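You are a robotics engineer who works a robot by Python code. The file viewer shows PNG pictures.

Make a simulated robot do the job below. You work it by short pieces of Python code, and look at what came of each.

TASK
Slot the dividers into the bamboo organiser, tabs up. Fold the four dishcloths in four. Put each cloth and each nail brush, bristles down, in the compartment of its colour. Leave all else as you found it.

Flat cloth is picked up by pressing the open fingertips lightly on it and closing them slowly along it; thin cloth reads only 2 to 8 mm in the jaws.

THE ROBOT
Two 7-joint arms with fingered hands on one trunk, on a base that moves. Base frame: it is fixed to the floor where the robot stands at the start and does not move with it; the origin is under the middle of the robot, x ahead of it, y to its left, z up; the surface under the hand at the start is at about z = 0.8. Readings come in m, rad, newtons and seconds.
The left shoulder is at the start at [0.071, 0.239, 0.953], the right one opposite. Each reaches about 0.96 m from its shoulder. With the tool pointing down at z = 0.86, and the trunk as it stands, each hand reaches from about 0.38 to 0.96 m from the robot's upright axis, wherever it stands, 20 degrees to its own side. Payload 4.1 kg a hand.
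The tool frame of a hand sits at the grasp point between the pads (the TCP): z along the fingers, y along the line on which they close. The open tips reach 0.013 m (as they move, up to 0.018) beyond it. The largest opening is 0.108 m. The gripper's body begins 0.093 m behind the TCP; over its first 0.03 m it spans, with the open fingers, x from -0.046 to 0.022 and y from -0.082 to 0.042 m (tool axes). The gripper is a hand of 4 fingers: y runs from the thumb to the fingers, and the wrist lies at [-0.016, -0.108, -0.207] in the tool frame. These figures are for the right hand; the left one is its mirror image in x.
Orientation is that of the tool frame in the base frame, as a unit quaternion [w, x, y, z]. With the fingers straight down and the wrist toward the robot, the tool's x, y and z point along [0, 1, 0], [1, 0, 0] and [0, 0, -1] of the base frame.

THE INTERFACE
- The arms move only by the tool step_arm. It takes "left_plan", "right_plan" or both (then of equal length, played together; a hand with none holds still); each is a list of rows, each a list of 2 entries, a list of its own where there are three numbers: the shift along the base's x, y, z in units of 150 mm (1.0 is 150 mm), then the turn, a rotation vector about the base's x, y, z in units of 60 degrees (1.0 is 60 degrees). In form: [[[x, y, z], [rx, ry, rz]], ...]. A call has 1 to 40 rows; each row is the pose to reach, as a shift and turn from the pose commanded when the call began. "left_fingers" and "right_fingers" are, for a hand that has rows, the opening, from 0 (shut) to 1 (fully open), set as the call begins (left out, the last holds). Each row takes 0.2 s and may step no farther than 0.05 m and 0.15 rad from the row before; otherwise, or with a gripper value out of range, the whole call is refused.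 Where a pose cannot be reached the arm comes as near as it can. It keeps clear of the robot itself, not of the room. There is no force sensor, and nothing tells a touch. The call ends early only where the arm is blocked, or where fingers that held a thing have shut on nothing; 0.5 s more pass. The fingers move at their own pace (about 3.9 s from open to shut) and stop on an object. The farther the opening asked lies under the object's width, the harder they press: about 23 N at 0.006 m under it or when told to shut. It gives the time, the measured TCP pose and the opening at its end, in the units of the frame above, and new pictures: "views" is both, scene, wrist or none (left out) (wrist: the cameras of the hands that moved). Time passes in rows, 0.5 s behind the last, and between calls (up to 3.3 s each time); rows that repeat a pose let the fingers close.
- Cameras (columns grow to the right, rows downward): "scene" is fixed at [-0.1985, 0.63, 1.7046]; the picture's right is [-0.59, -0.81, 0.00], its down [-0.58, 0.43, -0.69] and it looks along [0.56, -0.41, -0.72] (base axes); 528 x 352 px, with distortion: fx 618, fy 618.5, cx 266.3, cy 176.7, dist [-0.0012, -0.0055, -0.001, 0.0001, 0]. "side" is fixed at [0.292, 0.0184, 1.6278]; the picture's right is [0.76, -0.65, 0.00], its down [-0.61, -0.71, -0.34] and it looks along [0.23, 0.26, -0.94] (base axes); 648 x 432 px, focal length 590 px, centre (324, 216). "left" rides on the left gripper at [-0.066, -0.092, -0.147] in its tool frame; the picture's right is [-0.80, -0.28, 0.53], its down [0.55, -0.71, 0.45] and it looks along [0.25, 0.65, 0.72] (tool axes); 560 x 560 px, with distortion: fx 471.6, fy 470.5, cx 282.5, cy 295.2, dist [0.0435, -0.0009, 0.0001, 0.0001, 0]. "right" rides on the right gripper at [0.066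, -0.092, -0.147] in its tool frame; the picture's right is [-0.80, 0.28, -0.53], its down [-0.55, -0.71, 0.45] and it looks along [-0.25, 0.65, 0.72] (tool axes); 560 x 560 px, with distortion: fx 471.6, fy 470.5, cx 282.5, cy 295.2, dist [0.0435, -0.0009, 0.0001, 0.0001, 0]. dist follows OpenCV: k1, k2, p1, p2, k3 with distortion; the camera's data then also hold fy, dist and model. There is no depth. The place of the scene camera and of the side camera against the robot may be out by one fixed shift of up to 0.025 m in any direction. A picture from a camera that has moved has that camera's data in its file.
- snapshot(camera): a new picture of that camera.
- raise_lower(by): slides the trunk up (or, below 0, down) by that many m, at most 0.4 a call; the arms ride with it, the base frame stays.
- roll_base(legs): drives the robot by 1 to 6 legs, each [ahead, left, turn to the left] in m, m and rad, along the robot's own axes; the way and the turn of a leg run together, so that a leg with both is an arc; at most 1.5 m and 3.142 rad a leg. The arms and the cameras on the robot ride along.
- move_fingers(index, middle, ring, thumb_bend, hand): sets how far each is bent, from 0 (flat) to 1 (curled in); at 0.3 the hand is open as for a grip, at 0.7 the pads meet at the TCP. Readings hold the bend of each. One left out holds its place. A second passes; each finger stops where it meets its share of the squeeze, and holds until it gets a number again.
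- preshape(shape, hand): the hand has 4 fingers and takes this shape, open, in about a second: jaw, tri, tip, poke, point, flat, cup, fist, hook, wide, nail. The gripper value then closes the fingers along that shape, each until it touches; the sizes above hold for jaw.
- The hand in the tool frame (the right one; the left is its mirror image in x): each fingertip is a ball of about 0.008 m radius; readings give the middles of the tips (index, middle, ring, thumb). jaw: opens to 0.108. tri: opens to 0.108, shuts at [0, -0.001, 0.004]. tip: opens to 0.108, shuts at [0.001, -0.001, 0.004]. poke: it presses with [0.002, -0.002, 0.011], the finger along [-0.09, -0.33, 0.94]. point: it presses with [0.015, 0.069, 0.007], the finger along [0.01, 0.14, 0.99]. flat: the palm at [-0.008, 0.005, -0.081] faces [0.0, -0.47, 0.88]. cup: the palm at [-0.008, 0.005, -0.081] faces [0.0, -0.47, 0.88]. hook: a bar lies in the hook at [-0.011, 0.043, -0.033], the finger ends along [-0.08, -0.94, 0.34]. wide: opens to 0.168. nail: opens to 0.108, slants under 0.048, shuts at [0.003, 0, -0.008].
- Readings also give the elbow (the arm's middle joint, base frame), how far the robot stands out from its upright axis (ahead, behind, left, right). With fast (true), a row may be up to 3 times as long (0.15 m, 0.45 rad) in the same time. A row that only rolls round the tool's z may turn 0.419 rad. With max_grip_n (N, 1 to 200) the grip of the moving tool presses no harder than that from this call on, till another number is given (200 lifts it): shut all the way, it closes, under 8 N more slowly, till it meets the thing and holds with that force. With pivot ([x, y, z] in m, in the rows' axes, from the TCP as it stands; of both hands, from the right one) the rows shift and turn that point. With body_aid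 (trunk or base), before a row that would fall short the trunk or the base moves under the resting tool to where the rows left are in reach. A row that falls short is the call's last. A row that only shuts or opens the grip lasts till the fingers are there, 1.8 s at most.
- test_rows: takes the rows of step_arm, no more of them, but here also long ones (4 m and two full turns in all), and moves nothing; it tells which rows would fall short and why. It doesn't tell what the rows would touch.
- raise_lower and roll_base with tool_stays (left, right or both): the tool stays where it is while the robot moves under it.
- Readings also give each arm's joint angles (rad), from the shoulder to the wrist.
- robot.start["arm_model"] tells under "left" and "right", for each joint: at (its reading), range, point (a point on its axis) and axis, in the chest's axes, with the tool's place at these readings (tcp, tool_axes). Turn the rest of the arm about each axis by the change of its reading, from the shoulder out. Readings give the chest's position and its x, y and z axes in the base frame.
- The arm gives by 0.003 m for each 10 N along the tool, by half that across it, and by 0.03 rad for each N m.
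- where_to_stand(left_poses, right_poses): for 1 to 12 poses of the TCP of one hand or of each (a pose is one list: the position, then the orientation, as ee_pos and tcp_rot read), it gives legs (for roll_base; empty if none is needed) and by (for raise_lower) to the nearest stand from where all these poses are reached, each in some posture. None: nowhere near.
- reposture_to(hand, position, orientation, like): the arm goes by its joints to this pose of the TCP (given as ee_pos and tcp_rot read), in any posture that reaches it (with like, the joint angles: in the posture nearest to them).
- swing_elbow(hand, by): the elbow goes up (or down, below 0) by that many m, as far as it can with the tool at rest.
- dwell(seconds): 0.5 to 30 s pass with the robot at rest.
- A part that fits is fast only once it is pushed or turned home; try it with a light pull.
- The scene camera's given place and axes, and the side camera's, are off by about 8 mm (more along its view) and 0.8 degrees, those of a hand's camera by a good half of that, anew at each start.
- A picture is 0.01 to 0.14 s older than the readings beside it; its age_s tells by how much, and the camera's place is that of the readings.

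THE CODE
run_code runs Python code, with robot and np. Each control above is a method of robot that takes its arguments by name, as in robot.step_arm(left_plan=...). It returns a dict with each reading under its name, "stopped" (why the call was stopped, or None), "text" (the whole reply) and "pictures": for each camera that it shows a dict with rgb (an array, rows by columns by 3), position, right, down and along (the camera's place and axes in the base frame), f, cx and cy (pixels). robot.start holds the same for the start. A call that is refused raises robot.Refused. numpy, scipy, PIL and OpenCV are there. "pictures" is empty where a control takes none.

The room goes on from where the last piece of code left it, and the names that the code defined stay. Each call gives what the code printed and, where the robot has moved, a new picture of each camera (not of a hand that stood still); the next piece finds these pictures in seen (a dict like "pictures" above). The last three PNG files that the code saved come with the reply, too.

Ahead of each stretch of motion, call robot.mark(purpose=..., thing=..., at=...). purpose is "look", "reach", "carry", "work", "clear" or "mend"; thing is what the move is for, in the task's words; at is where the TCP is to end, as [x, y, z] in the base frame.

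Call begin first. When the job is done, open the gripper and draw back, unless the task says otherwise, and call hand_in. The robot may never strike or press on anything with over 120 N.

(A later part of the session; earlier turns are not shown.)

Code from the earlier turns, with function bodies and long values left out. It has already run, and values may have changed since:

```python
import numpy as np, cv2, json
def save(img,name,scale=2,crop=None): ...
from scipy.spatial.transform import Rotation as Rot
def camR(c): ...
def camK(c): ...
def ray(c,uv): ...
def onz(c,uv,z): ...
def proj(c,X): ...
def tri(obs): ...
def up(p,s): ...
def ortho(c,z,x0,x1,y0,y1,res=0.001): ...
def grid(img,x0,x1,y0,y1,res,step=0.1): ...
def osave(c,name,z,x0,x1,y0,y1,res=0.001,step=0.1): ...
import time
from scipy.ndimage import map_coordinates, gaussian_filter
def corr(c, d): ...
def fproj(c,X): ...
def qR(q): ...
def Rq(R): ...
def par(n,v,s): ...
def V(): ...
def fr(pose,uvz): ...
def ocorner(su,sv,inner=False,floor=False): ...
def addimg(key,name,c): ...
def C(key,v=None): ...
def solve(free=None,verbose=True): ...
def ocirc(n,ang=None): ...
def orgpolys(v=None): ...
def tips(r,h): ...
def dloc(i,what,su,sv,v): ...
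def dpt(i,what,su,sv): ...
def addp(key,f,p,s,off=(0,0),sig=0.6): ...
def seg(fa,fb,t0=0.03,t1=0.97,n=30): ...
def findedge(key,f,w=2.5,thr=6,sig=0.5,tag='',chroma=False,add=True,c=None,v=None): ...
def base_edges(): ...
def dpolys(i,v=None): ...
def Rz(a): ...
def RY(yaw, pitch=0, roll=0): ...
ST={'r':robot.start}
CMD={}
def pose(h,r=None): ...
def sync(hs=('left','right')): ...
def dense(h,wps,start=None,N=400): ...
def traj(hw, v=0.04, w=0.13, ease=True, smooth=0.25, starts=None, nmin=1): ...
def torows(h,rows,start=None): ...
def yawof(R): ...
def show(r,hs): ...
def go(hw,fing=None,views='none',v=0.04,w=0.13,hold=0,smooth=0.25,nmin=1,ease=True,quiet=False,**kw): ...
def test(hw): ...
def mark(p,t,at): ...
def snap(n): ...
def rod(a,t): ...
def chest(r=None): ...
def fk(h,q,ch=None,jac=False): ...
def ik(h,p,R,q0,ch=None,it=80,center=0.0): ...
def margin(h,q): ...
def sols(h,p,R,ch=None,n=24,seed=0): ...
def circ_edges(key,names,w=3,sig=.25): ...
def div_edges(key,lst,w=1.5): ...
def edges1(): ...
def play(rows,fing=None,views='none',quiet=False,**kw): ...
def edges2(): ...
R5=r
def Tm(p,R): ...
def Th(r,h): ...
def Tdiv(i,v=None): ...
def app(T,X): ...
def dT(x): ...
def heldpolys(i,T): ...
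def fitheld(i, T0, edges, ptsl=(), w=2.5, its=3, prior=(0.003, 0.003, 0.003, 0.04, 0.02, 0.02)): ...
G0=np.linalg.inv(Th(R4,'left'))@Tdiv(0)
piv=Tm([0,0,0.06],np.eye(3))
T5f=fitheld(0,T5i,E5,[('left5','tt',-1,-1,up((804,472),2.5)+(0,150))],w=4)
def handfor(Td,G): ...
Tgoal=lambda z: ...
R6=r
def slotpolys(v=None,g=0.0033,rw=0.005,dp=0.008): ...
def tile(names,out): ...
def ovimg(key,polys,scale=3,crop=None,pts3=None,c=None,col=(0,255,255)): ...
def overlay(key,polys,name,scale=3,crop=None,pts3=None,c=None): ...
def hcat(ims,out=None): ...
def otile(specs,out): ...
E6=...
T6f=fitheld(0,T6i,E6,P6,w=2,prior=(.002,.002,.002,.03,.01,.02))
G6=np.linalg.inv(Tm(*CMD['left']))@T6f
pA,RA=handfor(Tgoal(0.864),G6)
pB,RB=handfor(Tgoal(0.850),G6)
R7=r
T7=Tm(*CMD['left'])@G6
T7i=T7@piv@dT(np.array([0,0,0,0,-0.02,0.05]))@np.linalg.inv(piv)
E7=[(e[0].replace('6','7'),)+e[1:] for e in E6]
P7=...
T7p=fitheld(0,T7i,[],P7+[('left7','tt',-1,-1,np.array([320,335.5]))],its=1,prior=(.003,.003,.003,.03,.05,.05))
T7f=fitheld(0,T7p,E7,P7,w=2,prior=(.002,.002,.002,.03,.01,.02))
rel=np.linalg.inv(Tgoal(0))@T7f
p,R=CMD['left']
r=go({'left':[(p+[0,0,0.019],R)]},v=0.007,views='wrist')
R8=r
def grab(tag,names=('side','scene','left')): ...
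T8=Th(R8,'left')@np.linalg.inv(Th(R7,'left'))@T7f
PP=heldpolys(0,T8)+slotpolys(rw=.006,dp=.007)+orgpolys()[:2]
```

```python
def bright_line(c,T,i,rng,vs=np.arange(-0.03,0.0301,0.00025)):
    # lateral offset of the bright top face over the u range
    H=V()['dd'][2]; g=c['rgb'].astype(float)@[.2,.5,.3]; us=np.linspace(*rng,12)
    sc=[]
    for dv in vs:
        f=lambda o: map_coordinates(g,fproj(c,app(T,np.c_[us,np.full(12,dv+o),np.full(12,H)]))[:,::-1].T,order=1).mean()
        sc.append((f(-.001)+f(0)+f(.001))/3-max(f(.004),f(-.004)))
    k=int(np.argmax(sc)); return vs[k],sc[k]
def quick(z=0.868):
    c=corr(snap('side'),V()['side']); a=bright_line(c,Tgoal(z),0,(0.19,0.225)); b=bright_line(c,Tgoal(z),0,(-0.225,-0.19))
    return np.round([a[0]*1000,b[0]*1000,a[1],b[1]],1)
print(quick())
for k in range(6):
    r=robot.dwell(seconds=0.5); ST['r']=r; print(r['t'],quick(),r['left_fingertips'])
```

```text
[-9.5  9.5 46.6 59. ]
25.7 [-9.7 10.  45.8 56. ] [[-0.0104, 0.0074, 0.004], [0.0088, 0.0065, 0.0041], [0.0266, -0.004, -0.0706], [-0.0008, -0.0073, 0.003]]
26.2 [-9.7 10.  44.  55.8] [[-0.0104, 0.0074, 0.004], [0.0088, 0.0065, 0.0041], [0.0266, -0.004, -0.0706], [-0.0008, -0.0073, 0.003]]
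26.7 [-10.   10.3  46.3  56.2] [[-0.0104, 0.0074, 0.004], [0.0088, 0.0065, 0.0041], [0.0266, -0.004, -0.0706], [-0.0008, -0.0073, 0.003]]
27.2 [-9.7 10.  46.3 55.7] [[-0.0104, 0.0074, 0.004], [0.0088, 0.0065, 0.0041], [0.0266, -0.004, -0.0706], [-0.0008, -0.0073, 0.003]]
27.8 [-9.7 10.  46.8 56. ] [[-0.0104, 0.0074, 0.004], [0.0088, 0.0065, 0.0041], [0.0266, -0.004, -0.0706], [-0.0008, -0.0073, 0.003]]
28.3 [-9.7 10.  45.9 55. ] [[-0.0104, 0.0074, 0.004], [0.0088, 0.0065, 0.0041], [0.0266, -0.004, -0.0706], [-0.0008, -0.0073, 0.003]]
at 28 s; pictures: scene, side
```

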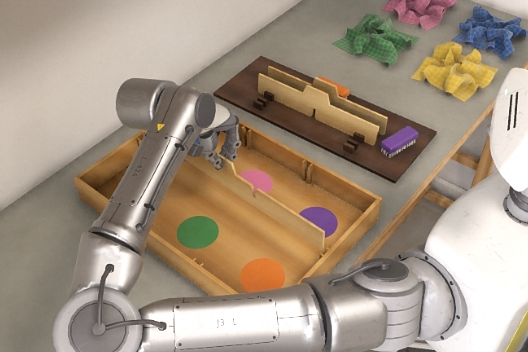

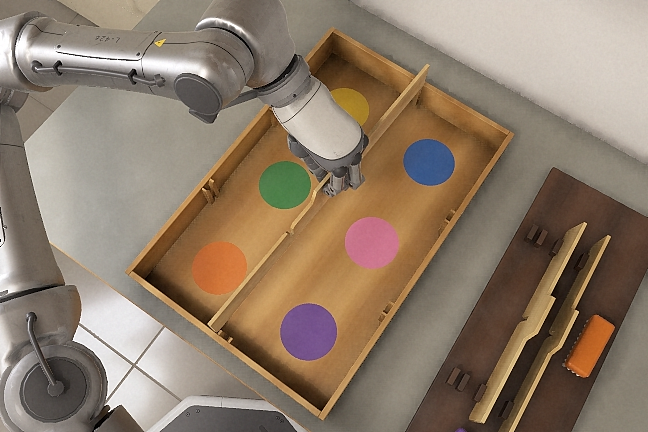

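```python
def track(tag,Tguess,i=0,edges=None,z=None):
    c=C('side'+tag); a=bright_line(c,Tguess,i,(0.19,0.225)); b=bright_line(c,Tguess,i,(-0.225,-0.19))
    Ti=Tguess@dT(np.array([0,(a[0]+b[0])/2,0,0,0,(a[0]-b[0])/0.415]))
    E=[(e[0].replace('6',tag),)+e[1:] for e in E6]
    Tf=fitheld(0,Ti,E,[],w=3,prior=(.002,.002,.002,.03,.02,.02))
    rel=np.linalg.inv(Tgoal(0))@Tf; print('rel',rel[:3,3],Rot.from_matrix(rel[:3,:3]).as_euler('ZYX'))
    g=np.linalg.inv(G0)@np.linalg.inv(Th(ST['r'],'left'))@Tf; print('inhand',g[:3,3],Rot.from_matrix(g[:3,:3]).as_euler('ZYX'))
    PP=heldpolys(0,Tf)+slotpolys(rw=.006,dp=.007)+orgpolys()[:2]
    otile([('side'+tag,PP,7,(380,45,440,120)),('side'+tag,PP,7,(200,290,270,365)),('scene'+tag,PP,7,(290,200,360,275))],'a.png')
    overlay('left'+tag,heldpolys(0,Tf),'b.png',1.8,(0,150,560,560))
    return Tf
grab('8')
T8f=track('8',T8)
```

```text
delta [-0.0025  0.0005 -0.0021 -0.0054  0.0192  0.008 ]
[('left8', (('tb', -1), ('end', -1), -1), -0.27, 0.22), ('left8', (('tb', 1), ('end', 1), -1), -0.01, 0.21), ('side8', (('tb', -1), ('end', -1), 1), 0.07, 0.12), ('side8', (('bot', 1), ('bot', -1), -1), -0.13, 0.23), ('side8', (('tb', 1), ('end', 1), 1), -0.04, 0.06), ('side8', (('bot', 1), ('bot', -1), -1), 0.0, 0.03), ('scene8', (('tb', -1), ('end', -1), -1), -0.01, 0.42), ('scene8', (('bot', -1), ('end', -1), -1), -0.04, 0.07), ('scene8', (('bot', 1), ('bot', -1), 1), 1.17, 0.98)] []
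rel [-0.0017  0.0004  0.8666] [-0.0479 -0.0085 -0.006 ]
inhand [-0.0034  0.0037 -0.0009] [-0.0054  0.0118  0.06  ]
at 28 s; pictures: a.png, b.png
```

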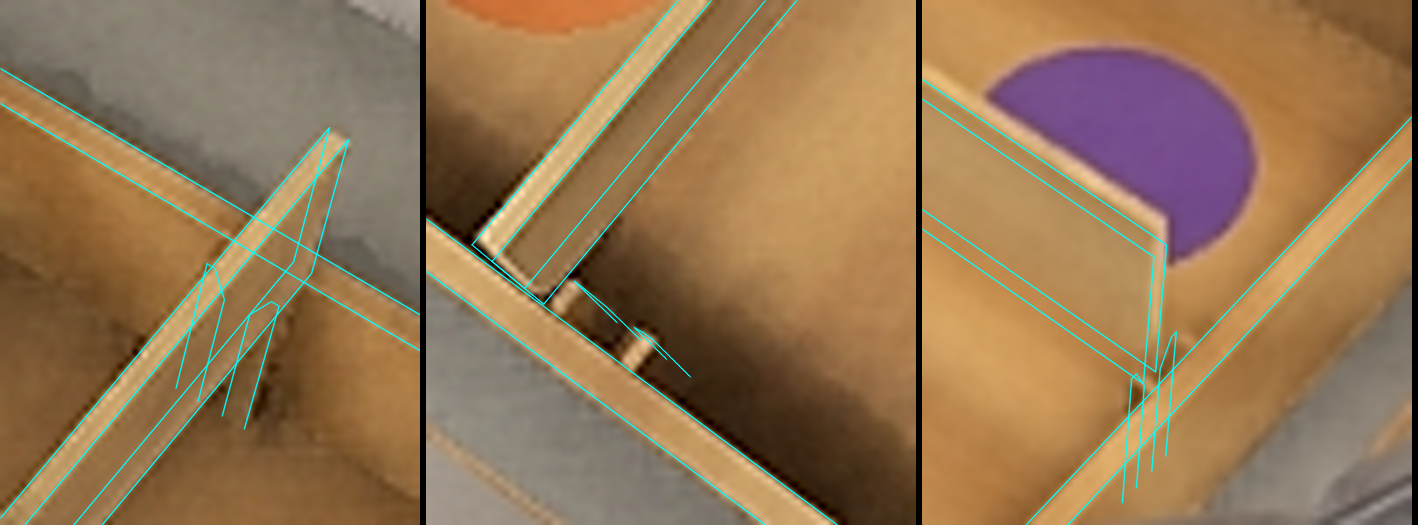

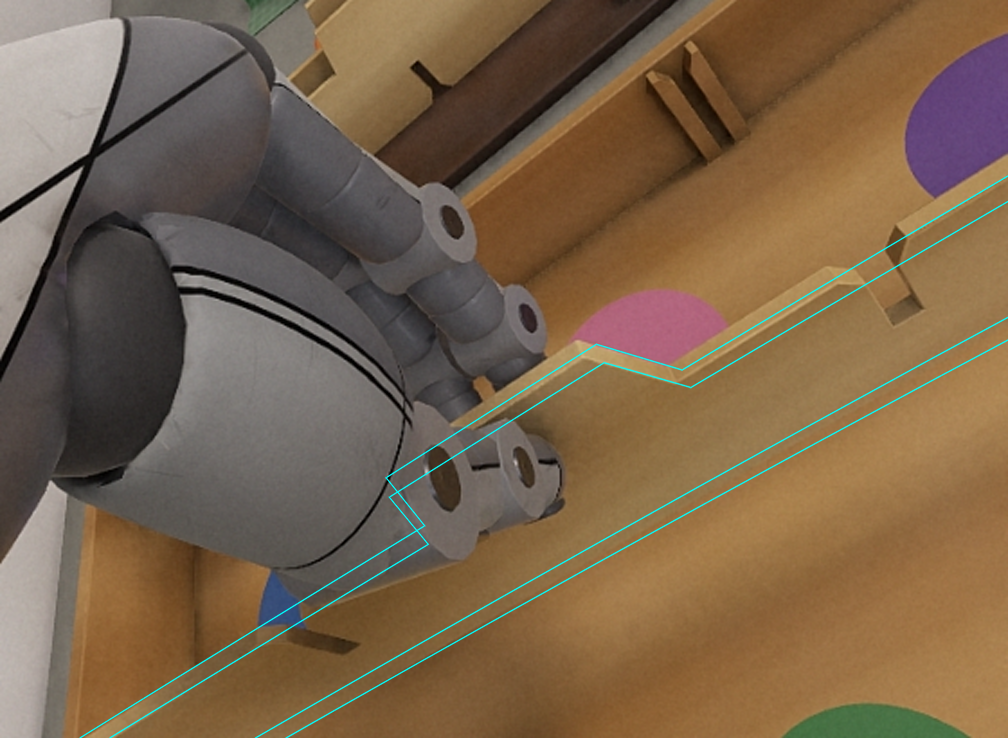

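```python
def gradmaps(c,s=0.7):
    g=c['rgb'].astype(float); return gaussian_filter(g,(s,s,0),order=(0,1,0)),gaussian_filter(g,(s,s,0),order=(1,0,0))
def searchheld(i,T0,edges,rng=(.06,.05,.12),n=(5,11,49),s=0.8):
    v=V(); keys=set(e[0] for e in edges); cs={k:C(k) for k in keys}; gm={k:gradmaps(cs[k],s*(1.8 if k.startswith(('left','right')) else 1)) for k in keys}
    Xs={k:[] for k in keys}
    for key,a,b,sv,t0,t1 in edges:
        ts=np.linspace(t0,t1,8)[:,None]; Xs[key].append(dloc(i,*a,sv,v)*(1-ts)+dloc(i,*b,sv,v)*ts)
    Xs={k:np.array(x) for k,x in Xs.items()}
    def score(x):
        T=T0@piv@dT(x)@np.linalg.inv(piv); sc=0
        for k in keys:
            uv=fproj(cs[k],app(T,Xs[k].reshape(-1,3))).reshape(-1,8,2); t=uv[:,-1]-uv[:,0]; t/=np.linalg.norm(t,axis=1)[:,None]
            m=uv.astype(np.float32); gx=cv2.remap(gm[k][0],m[...,0],m[...,1],cv2.INTER_LINEAR); gy=cv2.remap(gm[k][1],m[...,0],m[...,1],cv2.INTER_LINEAR)
            gn=np.linalg.norm(-gx*t[:,1,None,None]+gy*t[:,0,None,None],axis=2)*(1.8 if k.startswith(('left','right')) else 1)
            sc+=np.sqrt(np.minimum(gn,30)).mean(1).sum()
        return sc
    res=[]
    for a in np.linspace(-rng[0],rng[0],n[0]):
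        for b in np.linspace(-rng[1],rng[1],n[1]):
            for c_ in np.linspace(-rng[2],rng[2],n[2]): x=np.array([0,0,0,a,b,c_]); res.append((score(x),x))
    res.sort(key=lambda t:-t[0])
    from scipy.optimize import minimize
    sc=np.array([.001,.001,.001,.02,.005,.005]); best=[]
    for s0,x in res[:5]:
        o=minimize(lambda y:-score(y*sc)+0.15*(y[:3]**2).sum(),x/sc,method='Powell',options=dict(xtol=.02,ftol=1e-4)); best.append((o.fun,o.x*sc))
    best.sort(key=lambda t:t[0]); print([(round(f,1),np.round(x,3).tolist()) for f,x in best[:3]])
    return T0@piv@dT(best[0][1])@np.linalg.inv(piv)
Gm=np.linalg.inv(Th(R6,'left'))@T6f
def EL(tag):
    return [('left'+tag,('tb',-1),('end',-1),-1,.27,.38),('left'+tag,('tb',-1),('end',-1),-1,.02,.16),('left'+tag,('tt',-1),('tt',1),-1,.02,.2),('left'+tag,('tt',-1),('tb',-1),-1,.1,.9),('left'+tag,('tb',1),('end',1),-1,.32,.6),
('side'+tag,('tb',-1),('end',-1),1,.3,.9),('side'+tag,('tb',-1),('end',-1),-1,.3,.9),('side'+tag,('bot',1),('bot',-1),-1,.6,.97),('side'+tag,('tb',1),('end',1),1,.45,.97),('side'+tag,('tb',1),('end',1),-1,.45,.97),('side'+tag,('bot',1),('bot',-1),-1,.05,.25),('scene'+tag,('tb',-1),('end',-1),-1,.3,.97),('scene'+tag,('bot',-1),('end',-1),-1,.5,.9)]
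def track(tag):
    Tf=searchheld(0,Th(ST['r'],'left')@Gm,EL(tag))
    rel=np.linalg.inv(Tgoal(0))@Tf; print('rel',rel[:3,3],Rot.from_matrix(rel[:3,:3]).as_euler('ZYX'),'ends',app(rel,[[.236,0,0],[-.236,0,0]]))
    g=np.linalg.inv(G0)@np.linalg.inv(Th(ST['r'],'left'))@Tf; print('inhand',g[:3,3],Rot.from_matrix(g[:3,:3]).as_euler('ZYX'))
    PP=heldpolys(0,Tf)+slotpolys(rw=.006,dp=.007)+orgpolys()[:2]
    otile([('side'+tag,PP,7,(380,45,440,120)),('side'+tag,PP,7,(200,290,270,365)),('scene'+tag,PP,7,(290,200,360,275))],'a.png')
    overlay('left'+tag,heldpolys(0,Tf),'b.png',1.8,(0,150,560,560))
    return Tf
t=time.time(); T8f=track('8'); print(time.time()-t)
```

```text
[(np.float64(-62.4), [0.0, -0.0, -0.0, 0.018, 0.014, -0.036]), (np.float64(-62.4), [0.0, -0.0, 0.0, 0.012, 0.013, -0.036]), (np.float64(-62.4), [0.0, -0.0, 0.0, 0.008, 0.014, -0.036])]
rel [-0.0007  0.0002  0.8685] [-0.0432  0.0124  0.0106] ends [[ 0.235  -0.01    0.8656]
 [-0.2365  0.0103  0.8714]]
inhand [-0.0024  0.0034  0.001 ] [0.0007 0.0322 0.0767]
3.7572884559631348
at 28 s; pictures: a.png, b.png
```

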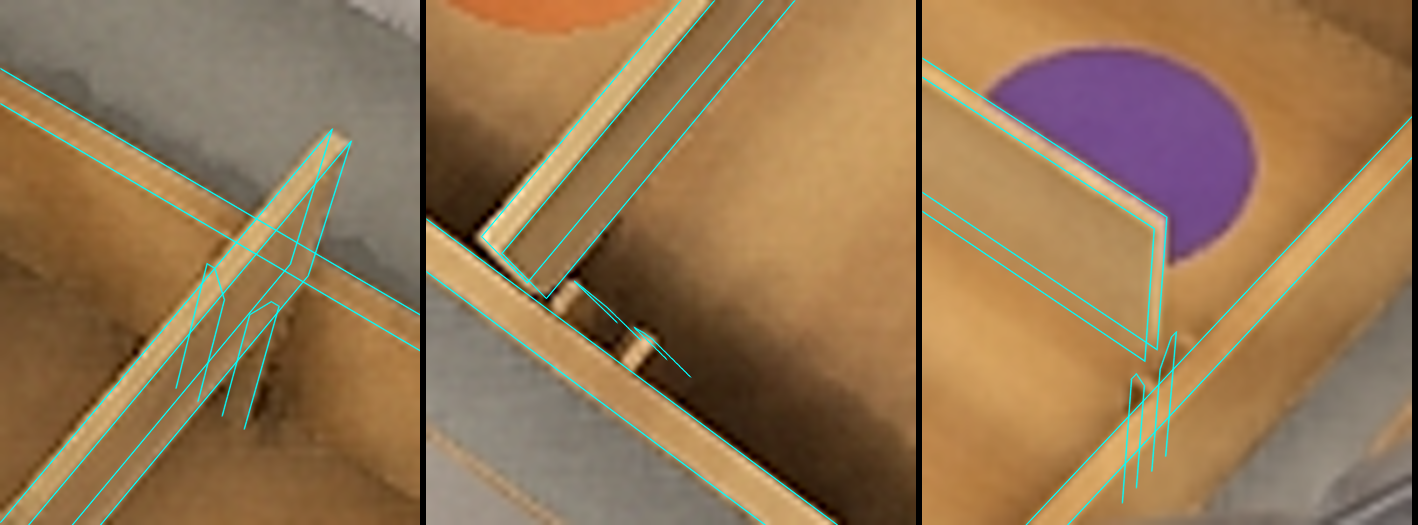

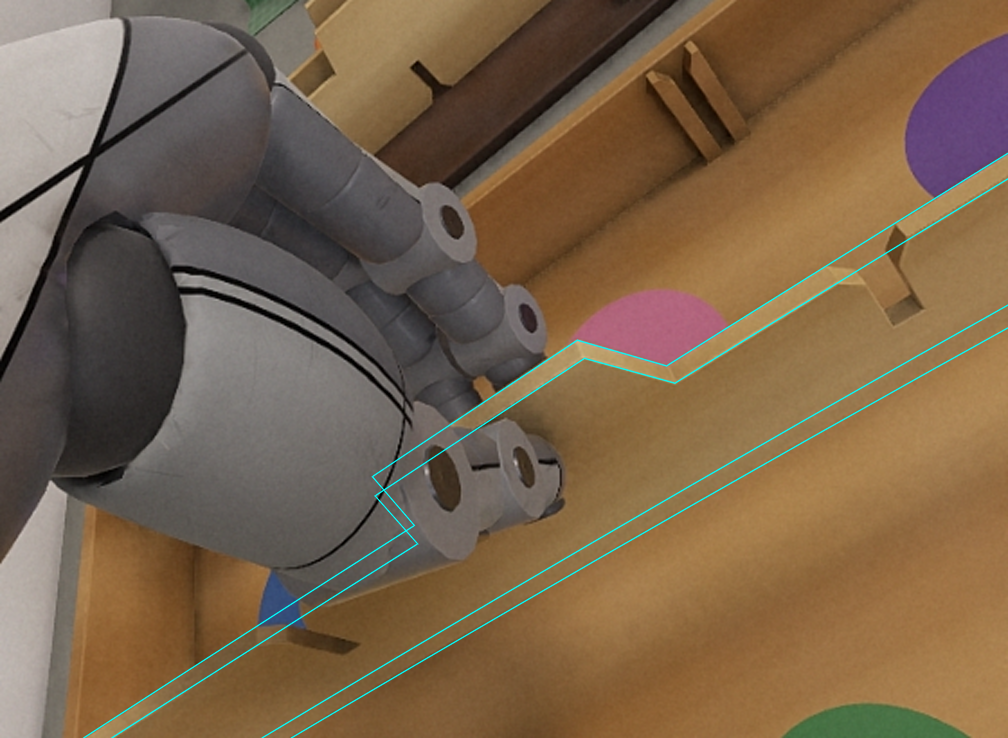

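```python
G8=np.linalg.inv(Tm(*CMD['left']))@T8f
pA,RA=handfor(Tgoal(0.863),G8)
mark('carry','long divider',handfor(Tgoal(0.804),G8)[0])
r=go({'left':[(pA,RA,0.002)]},w=0.012,smooth=0.05)
print(r['left_fingertips']); grab('9'); T9f=track('9')
```

```text
left pos [0.4989 0.2401 0.926 ] err mm [-0.1 -0.1  0.7] rot err [-0.003  0.002  0.001] w 0.0 bend [0.7, 0.7, 1.0, 0.7] q [1.203, 1.559, -0.686, 2.201, 2.18, -1.117, -0.339] elbow [0.226, 0.585, 1.047]
t 30.0 stopped None
[[-0.0114, 0.0058, 0.0041], [0.0055, 0.0066, 0.0036], [0.0266, -0.004, -0.0706], [-0.0008, -0.0073, 0.003]]
[(np.float64(-59.8), [0.0, -0.0, -0.0, -0.001, 0.022, -0.106]), (np.float64(-59.8), [0.0, -0.0, -0.0, -0.004, 0.021, -0.106]), (np.float64(-59.8), [0.0, -0.0, -0.0, -0.003, 0.022, -0.106])]
rel [-0.001  -0.0005  0.8626] [-0.0669  0.0112 -0.0143] ends [[ 0.2344 -0.0163  0.8599]
 [-0.2365  0.0153  0.8652]]
inhand [-0.0029  0.0026  0.001 ] [-0.069   0.0439  0.0554]
at 30 s; pictures: scene, left, side, a.png, b.png
```

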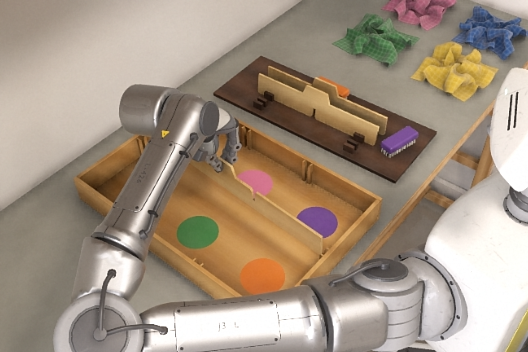

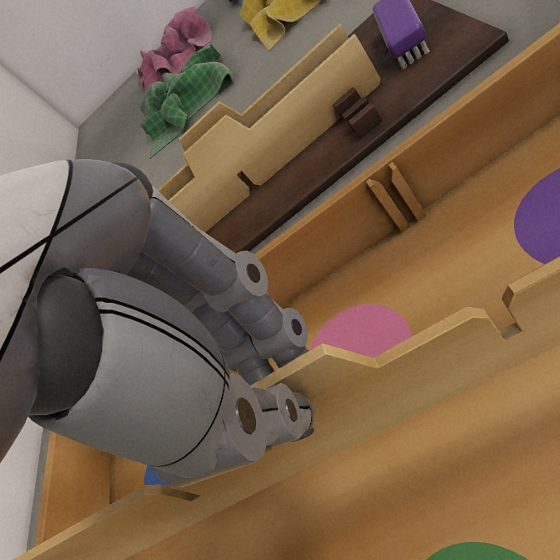

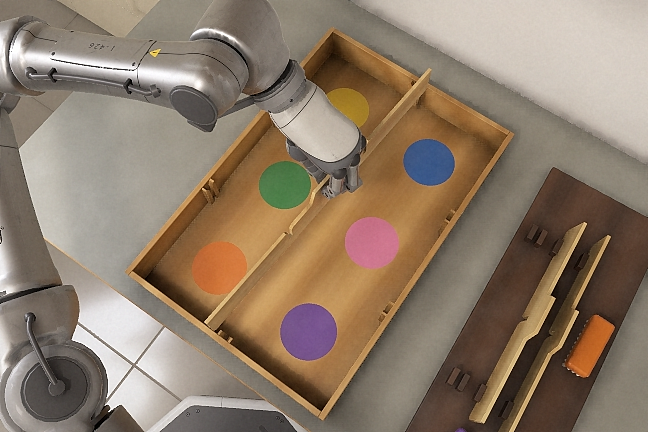

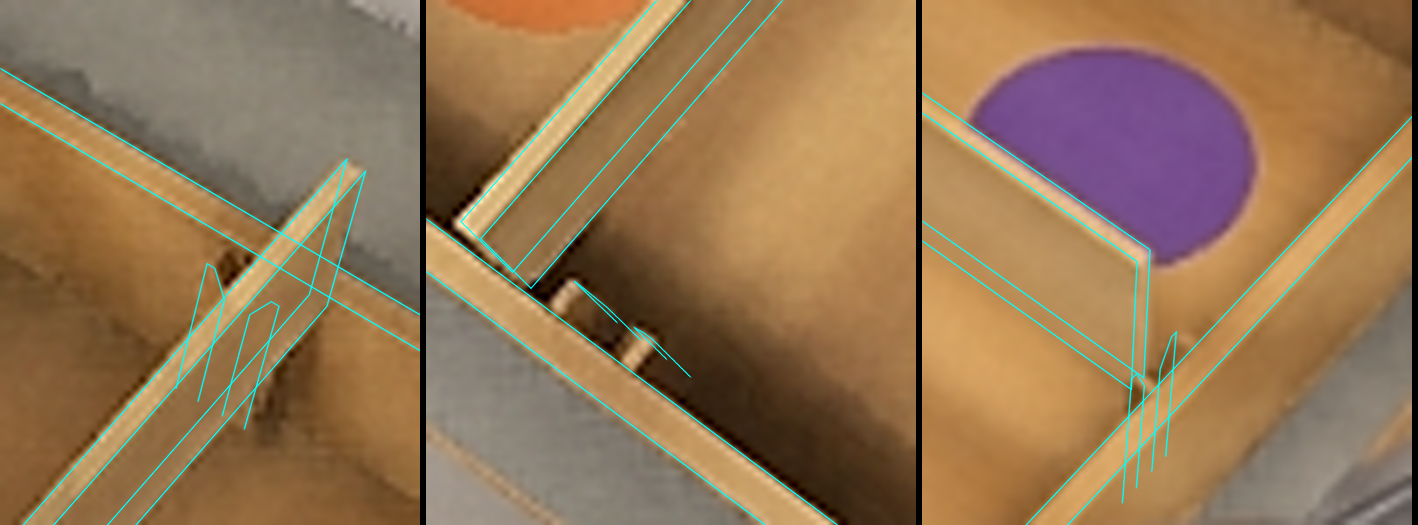

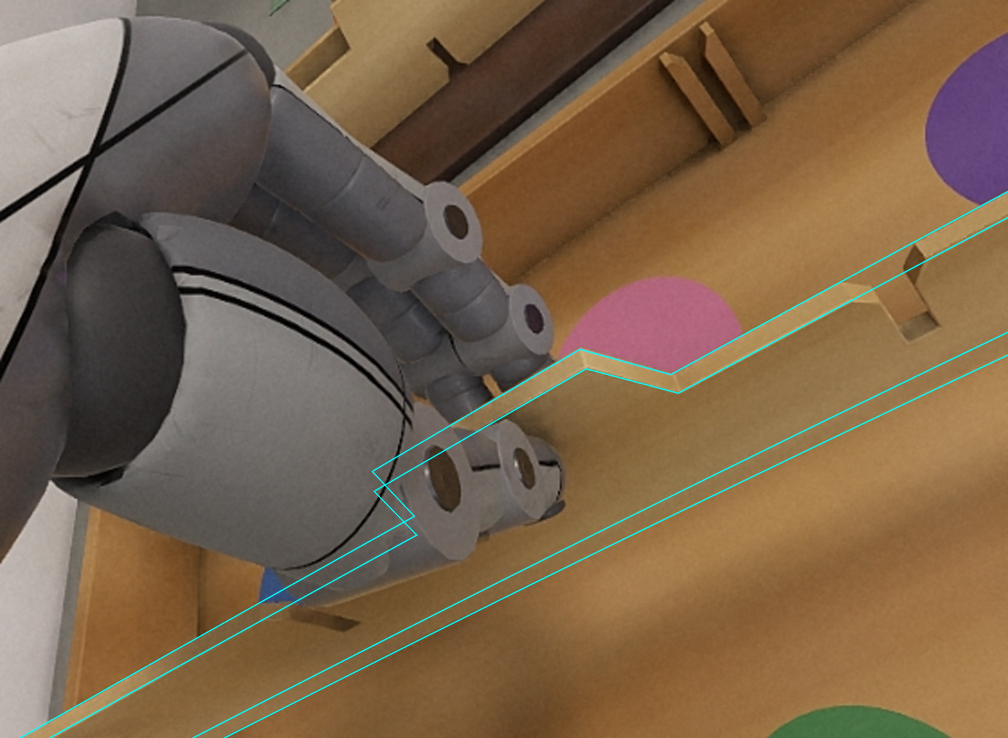

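```python
def corr_pose(h,Tf,Tg,yaw=True,roll=True,pitch=False):
    # command that takes the divider from Tf toward Tg, leaving the chosen turns as they are
    rel=np.linalg.inv(Tg)@Tf; e=Rot.from_matrix(rel[:3,:3]).as_euler('ZYX')
    keep=Rot.from_euler('ZYX',[0 if yaw else e[0],0 if pitch else e[1],0 if roll else e[2]]).as_matrix()
    return handfor(Tg@Tm([0,0,0],keep),np.linalg.inv(Tm(*CMD[h]))@Tf)
pA,RA=corr_pose('left',T9f,Tgoal(0.865),roll=False)
rows=traj({'left':[(pA,RA,0.002)]},w=0.015,smooth=0.05); rows['left']=[CMD['left']]*2+rows['left']
r=play(rows,max_grip_n=9)
print(r['left_fingertips']); grab('10'); T10f=track('10')
```

```text
left pos [0.4997 0.2404 0.9283] err mm [-0.1 -0.6  0.6] rot err [-0.006 -0.001 -0.003] w 0.0 bend [0.7, 0.7, 1.0, 0.7] q [1.206, 1.576, -0.689, 2.224, 2.145, -1.087, -0.267] elbow [0.221, 0.587, 1.05]
t 32.1 stopped None
[[-0.011, 0.0085, 0.0041], [0.0086, 0.0072, 0.0037], [0.0266, -0.004, -0.0706], [-0.0007, -0.0089, 0.0038]]
[(np.float64(-63.4), [0.001, 0.001, -0.001, -0.059, -0.006, -0.01]), (np.float64(-63.1), [0.0, 0.001, -0.0, -0.068, -0.006, -0.01]), (np.float64(-62.4), [0.001, 0.0, -0.0, -0.062, -0.014, -0.011])]
rel [ 0.0026 -0.0034  0.8647] [ 0.0921 -0.0166 -0.0757] ends [[ 0.2375  0.0183  0.8686]
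 [-0.2324 -0.0251  0.8608]]
inhand [-0.0006 -0.0002  0.0005] [0.0252 0.0106 0.0003]
at 32 s; pictures: scene, left, side, a.png, b.png
```

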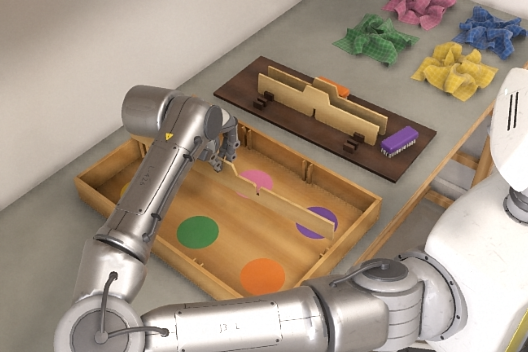

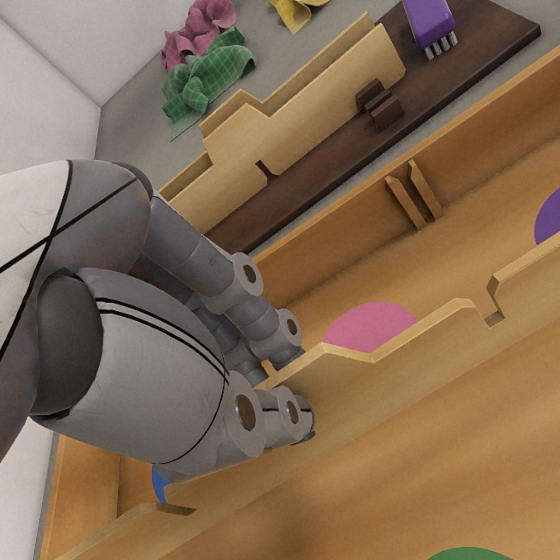

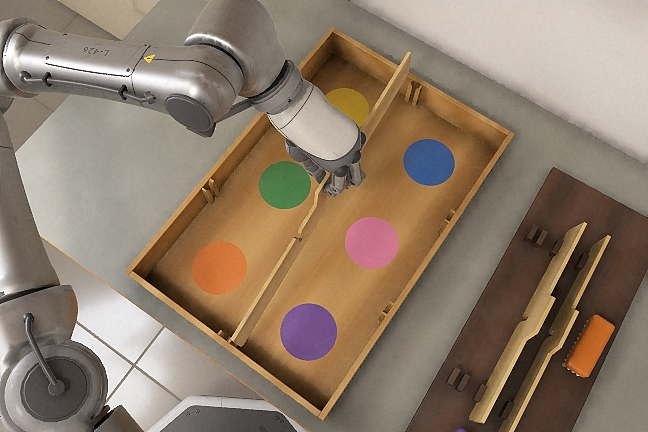

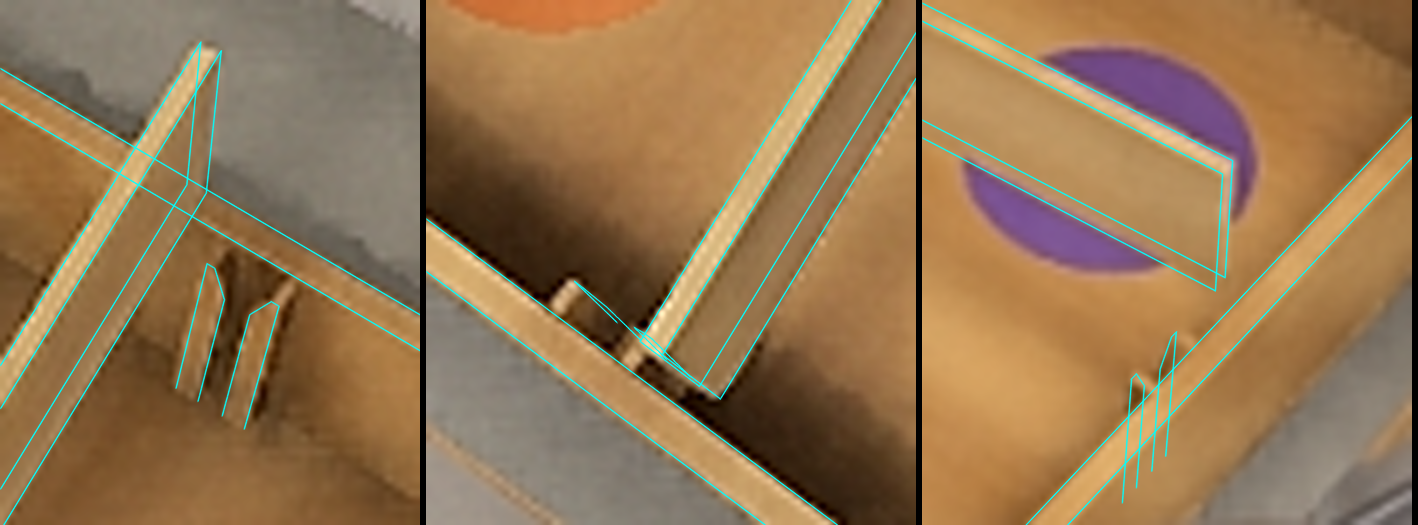

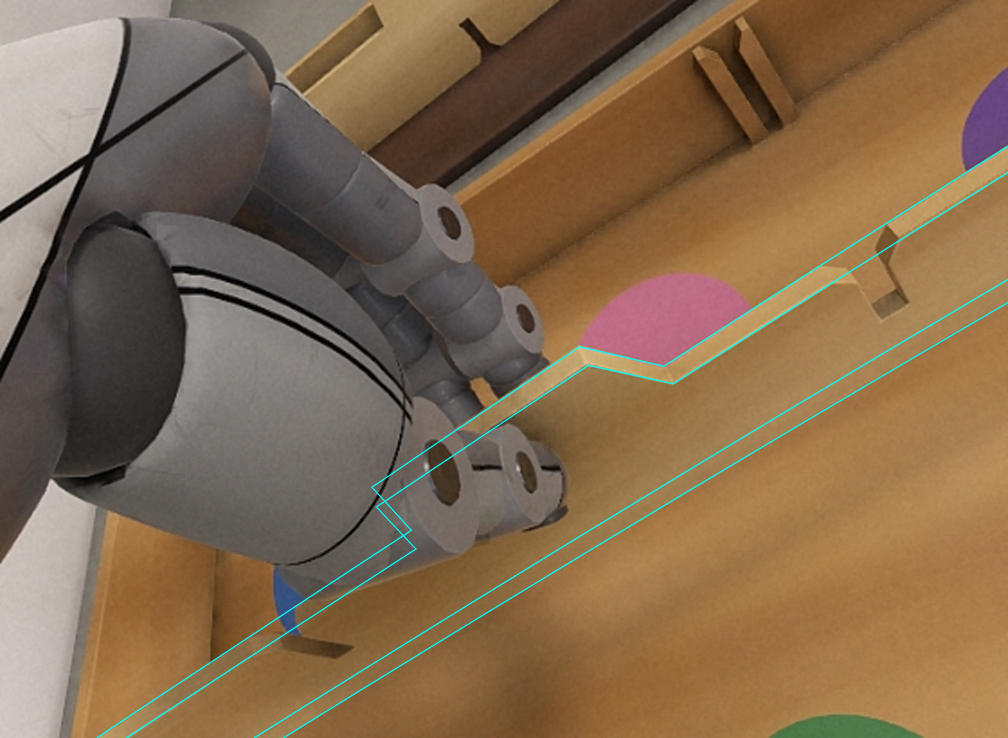

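```python
Gm=np.linalg.inv(Th(ST['r'],'left'))@T10f
pA,RA=corr_pose('left',T10f,Tgoal(0.863),pitch=True)
r=go({'left':[(pA,RA,0.002)]},w=0.025,smooth=0.05)
print(r['left_fingertips']); grab('11'); T11f=track('11')
```

```text
left pos [0.4994 0.2397 0.927 ] err mm [0.3 0.3 0.8] rot err [-0.004  0.003  0.002] w 0.0 bend [0.7, 0.7, 1.0, 0.7] q [1.251, 1.506, -0.703, 2.173, 2.162, -1.22, -0.307] elbow [0.246, 0.577, 1.046]
t 34.0 stopped None
[[-0.011, 0.0085, 0.0041], [0.0103, 0.0072, 0.0054], [0.0266, -0.004, -0.0706], [-0.0007, -0.0089, 0.0038]]
[(np.float64(-62.5), [-0.0, -0.0, -0.0, 0.017, 0.03, 0.001]), (np.float64(-62.5), [0.0, -0.0, -0.0, 0.021, 0.03, 0.001]), (np.float64(-62.5), [-0.0, -0.0, -0.0, 0.016, 0.03, 0.001])]
rel [-0.0014  0.0017  0.863 ] [0.0064 0.0322 0.0205] ends [[ 0.2345  0.0033  0.8554]
 [-0.2373  0.0002  0.8706]]
inhand [-0.0025  0.0005  0.0004] [0.0267 0.0408 0.0175]
at 34 s; pictures: scene, left, side, a.png, b.png
```

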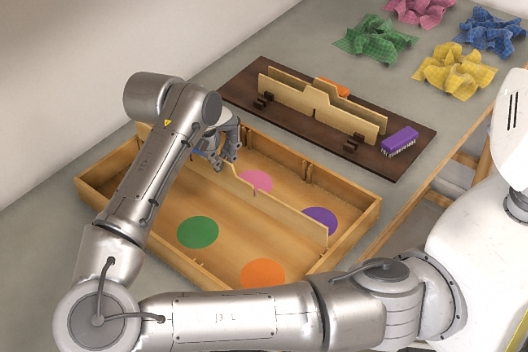

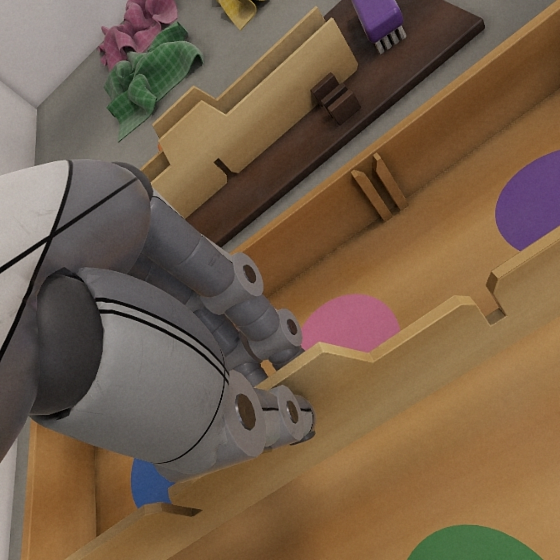

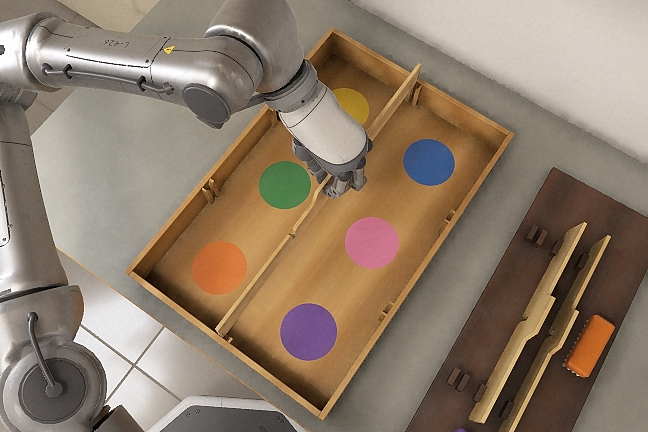

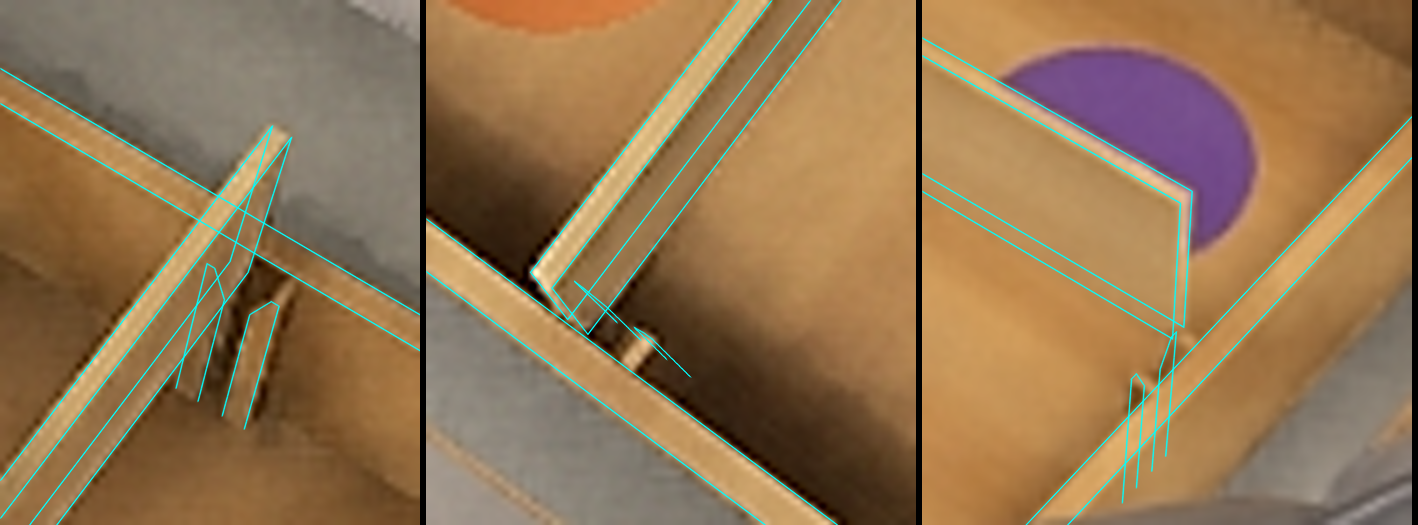

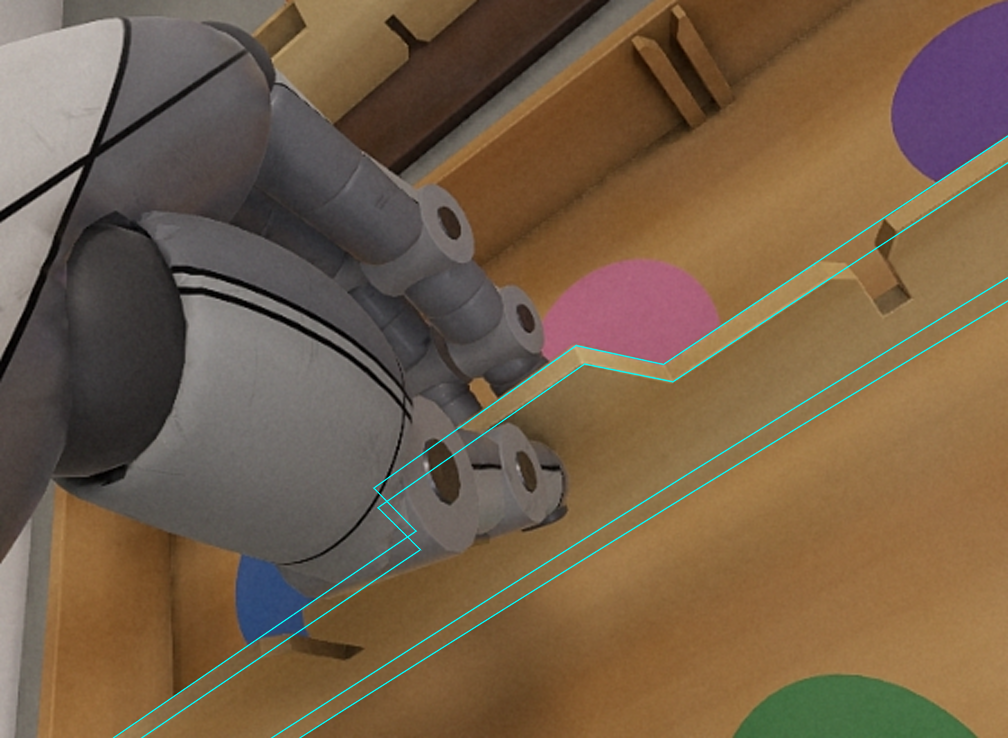

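```python
Gm=np.linalg.inv(Th(ST['r'],'left'))@T11f
G11=np.linalg.inv(Tm(*CMD['left']))@T11f
def Tgo(z,u=0,vv=0,yaw=0,pitch=0,roll=0): return Tgoal(z)@Tm([u,vv,0],Rot.from_euler('ZYX',[yaw,pitch,roll]).as_matrix())
pA,RA=handfor(Tgo(0.858,-0.0003,0,0.002,0.025,0.01),G11); pB,RB=handfor(Tgo(0.838,0,0,0,0.012,0),G11)
r=go({'left':[(pA,RA,0.003),(pB,RB,0.005)]},w=0.02,smooth=0.05)
print(r['left_fingertips']); grab('12'); T12f=track('12')
```

```text
left pos [0.4994 0.2388 0.9022] err mm [ 0.1 -0.2  1. ] rot err [-0.003 -0.    -0.001] w 0.0 bend [0.69, 0.7, 1.0, 0.7] q [1.187, 1.524, -0.709, 2.22, 2.121, -1.141, -0.34] elbow [0.238, 0.583, 1.038]
t 36.1 stopped None
[[-0.011, 0.0085, 0.0041], [0.0096, 0.007, 0.0035], [0.0266, -0.004, -0.0706], [-0.0007, -0.0089, 0.0038]]
[(np.float64(-63.3), [-0.0, -0.0, -0.0, 0.008, -0.006, -0.002]), (np.float64(-63.2), [-0.0, -0.0, -0.0, 0.008, -0.006, -0.003]), (np.float64(-63.2), [-0.0, 0.0, -0.0, 0.006, -0.006, -0.002])]
rel [ 0.0001 -0.      0.838 ] [-0.0042  0.0028  0.0072] ends [[ 0.2361 -0.001   0.8374]
 [-0.2359  0.0009  0.8387]]
inhand [-0.0023  0.001   0.0002] [0.0244 0.0348 0.0253]
at 36 s; pictures: scene, left, side, a.png, b.png
```

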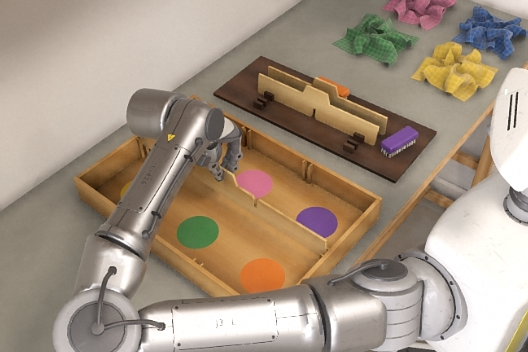

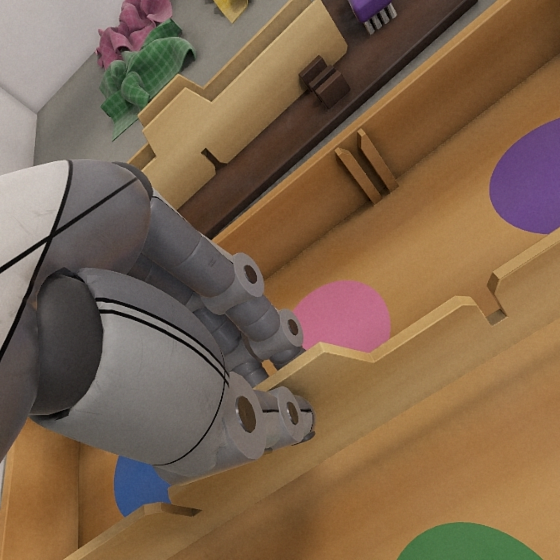

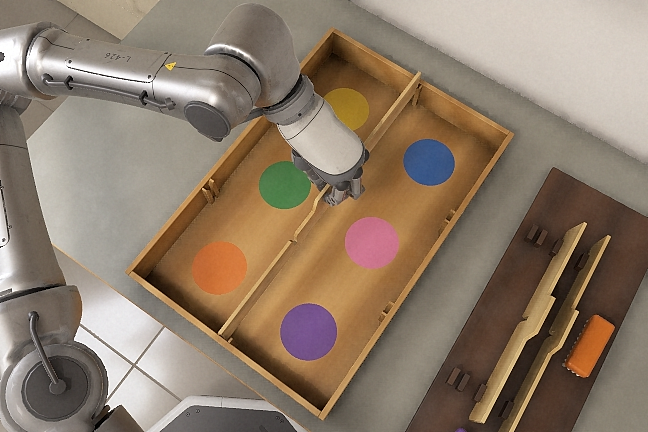

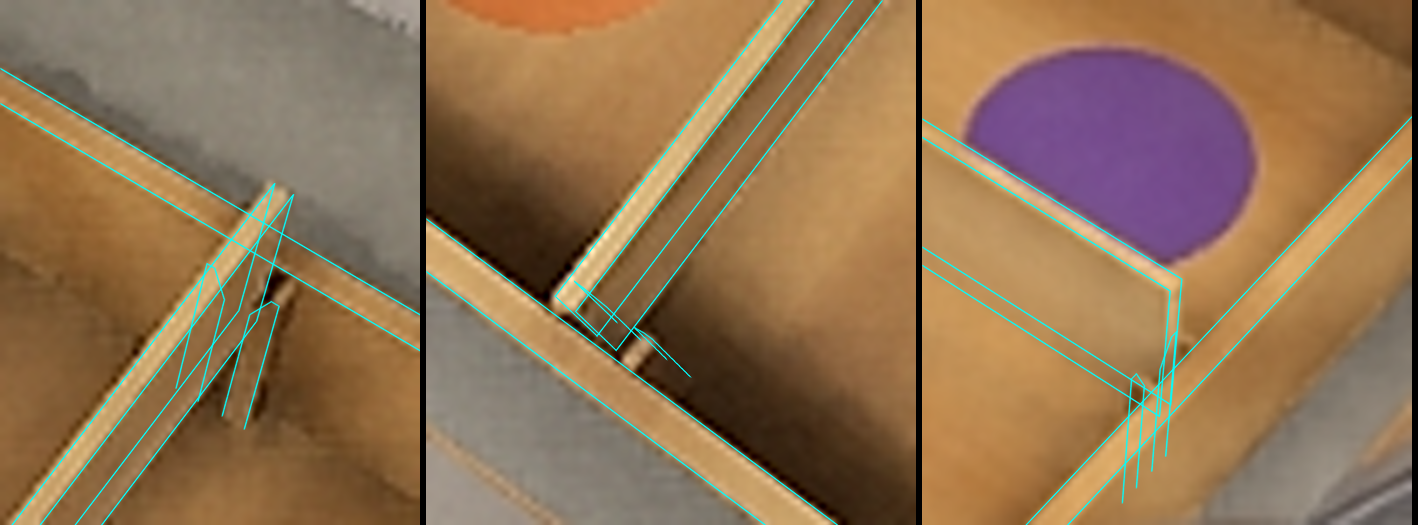

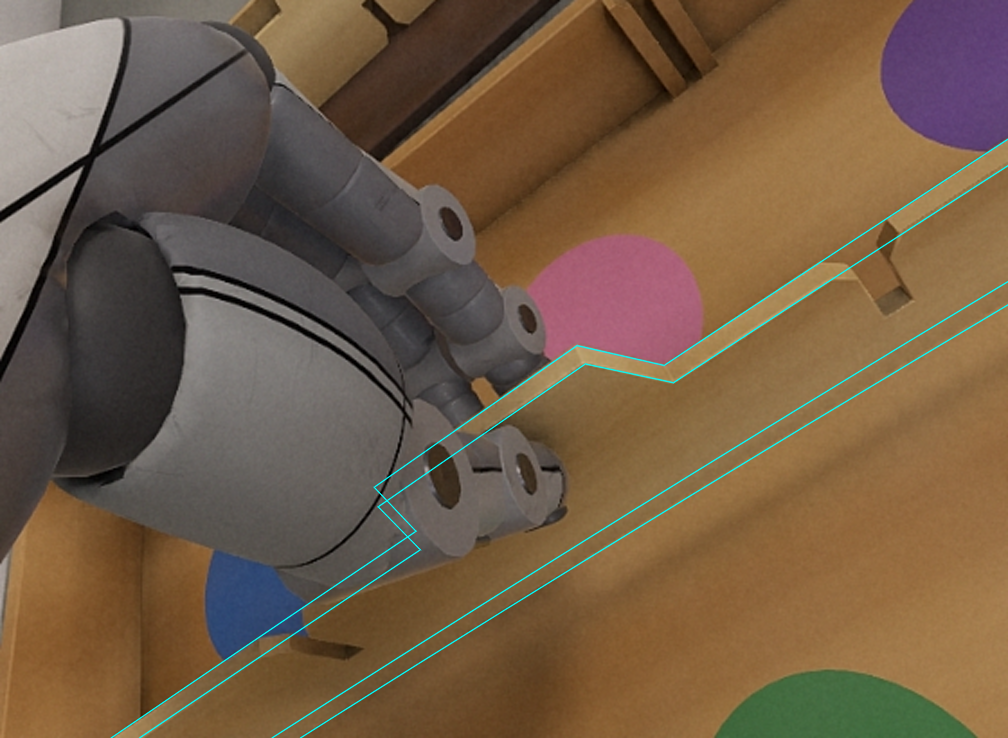

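```python
p,R=CMD['left']
r=go({'left':[(p-[0,0,0.025],R,0.01),(p-[0,0,0.0365],R,0.004)]},smooth=0.05)
print(r['left_fingertips']); grab('13'); T13f=track('13')
```

```text
left pos [0.4988 0.239  0.8678] err mm [-0.5 -0.   3.1] rot err [-0.003 -0.002 -0.001] w 0.0 bend [0.69, 0.7, 1.0, 0.7] q [1.117, 1.525, -0.733, 2.26, 2.058, -1.077, -0.354] elbow [0.234, 0.586, 1.0269]
t 38.0 stopped None
[[-0.011, 0.0085, 0.0041], [0.0101, 0.0067, 0.0035], [0.0266, -0.004, -0.0706], [-0.0007, -0.0089, 0.0038]]
[(np.float64(-63.3), [0.0, -0.0, 0.0, 0.011, -0.01, 0.002]), (np.float64(-63.3), [0.0, -0.0, 0.0, 0.015, -0.011, 0.001]), (np.float64(-63.3), [0.0, -0.0, 0.0, 0.016, -0.01, 0.001])]
rel [0.0001 0.0003 0.8043] [-0.0002 -0.0031  0.0102] ends [[ 0.2361  0.0002  0.805 ]
 [-0.2359  0.0003  0.8035]]
inhand [-0.0018  0.001   0.0008] [0.0284 0.0308 0.0286]
at 38 s; pictures: scene, left, side, a.png, b.png
```

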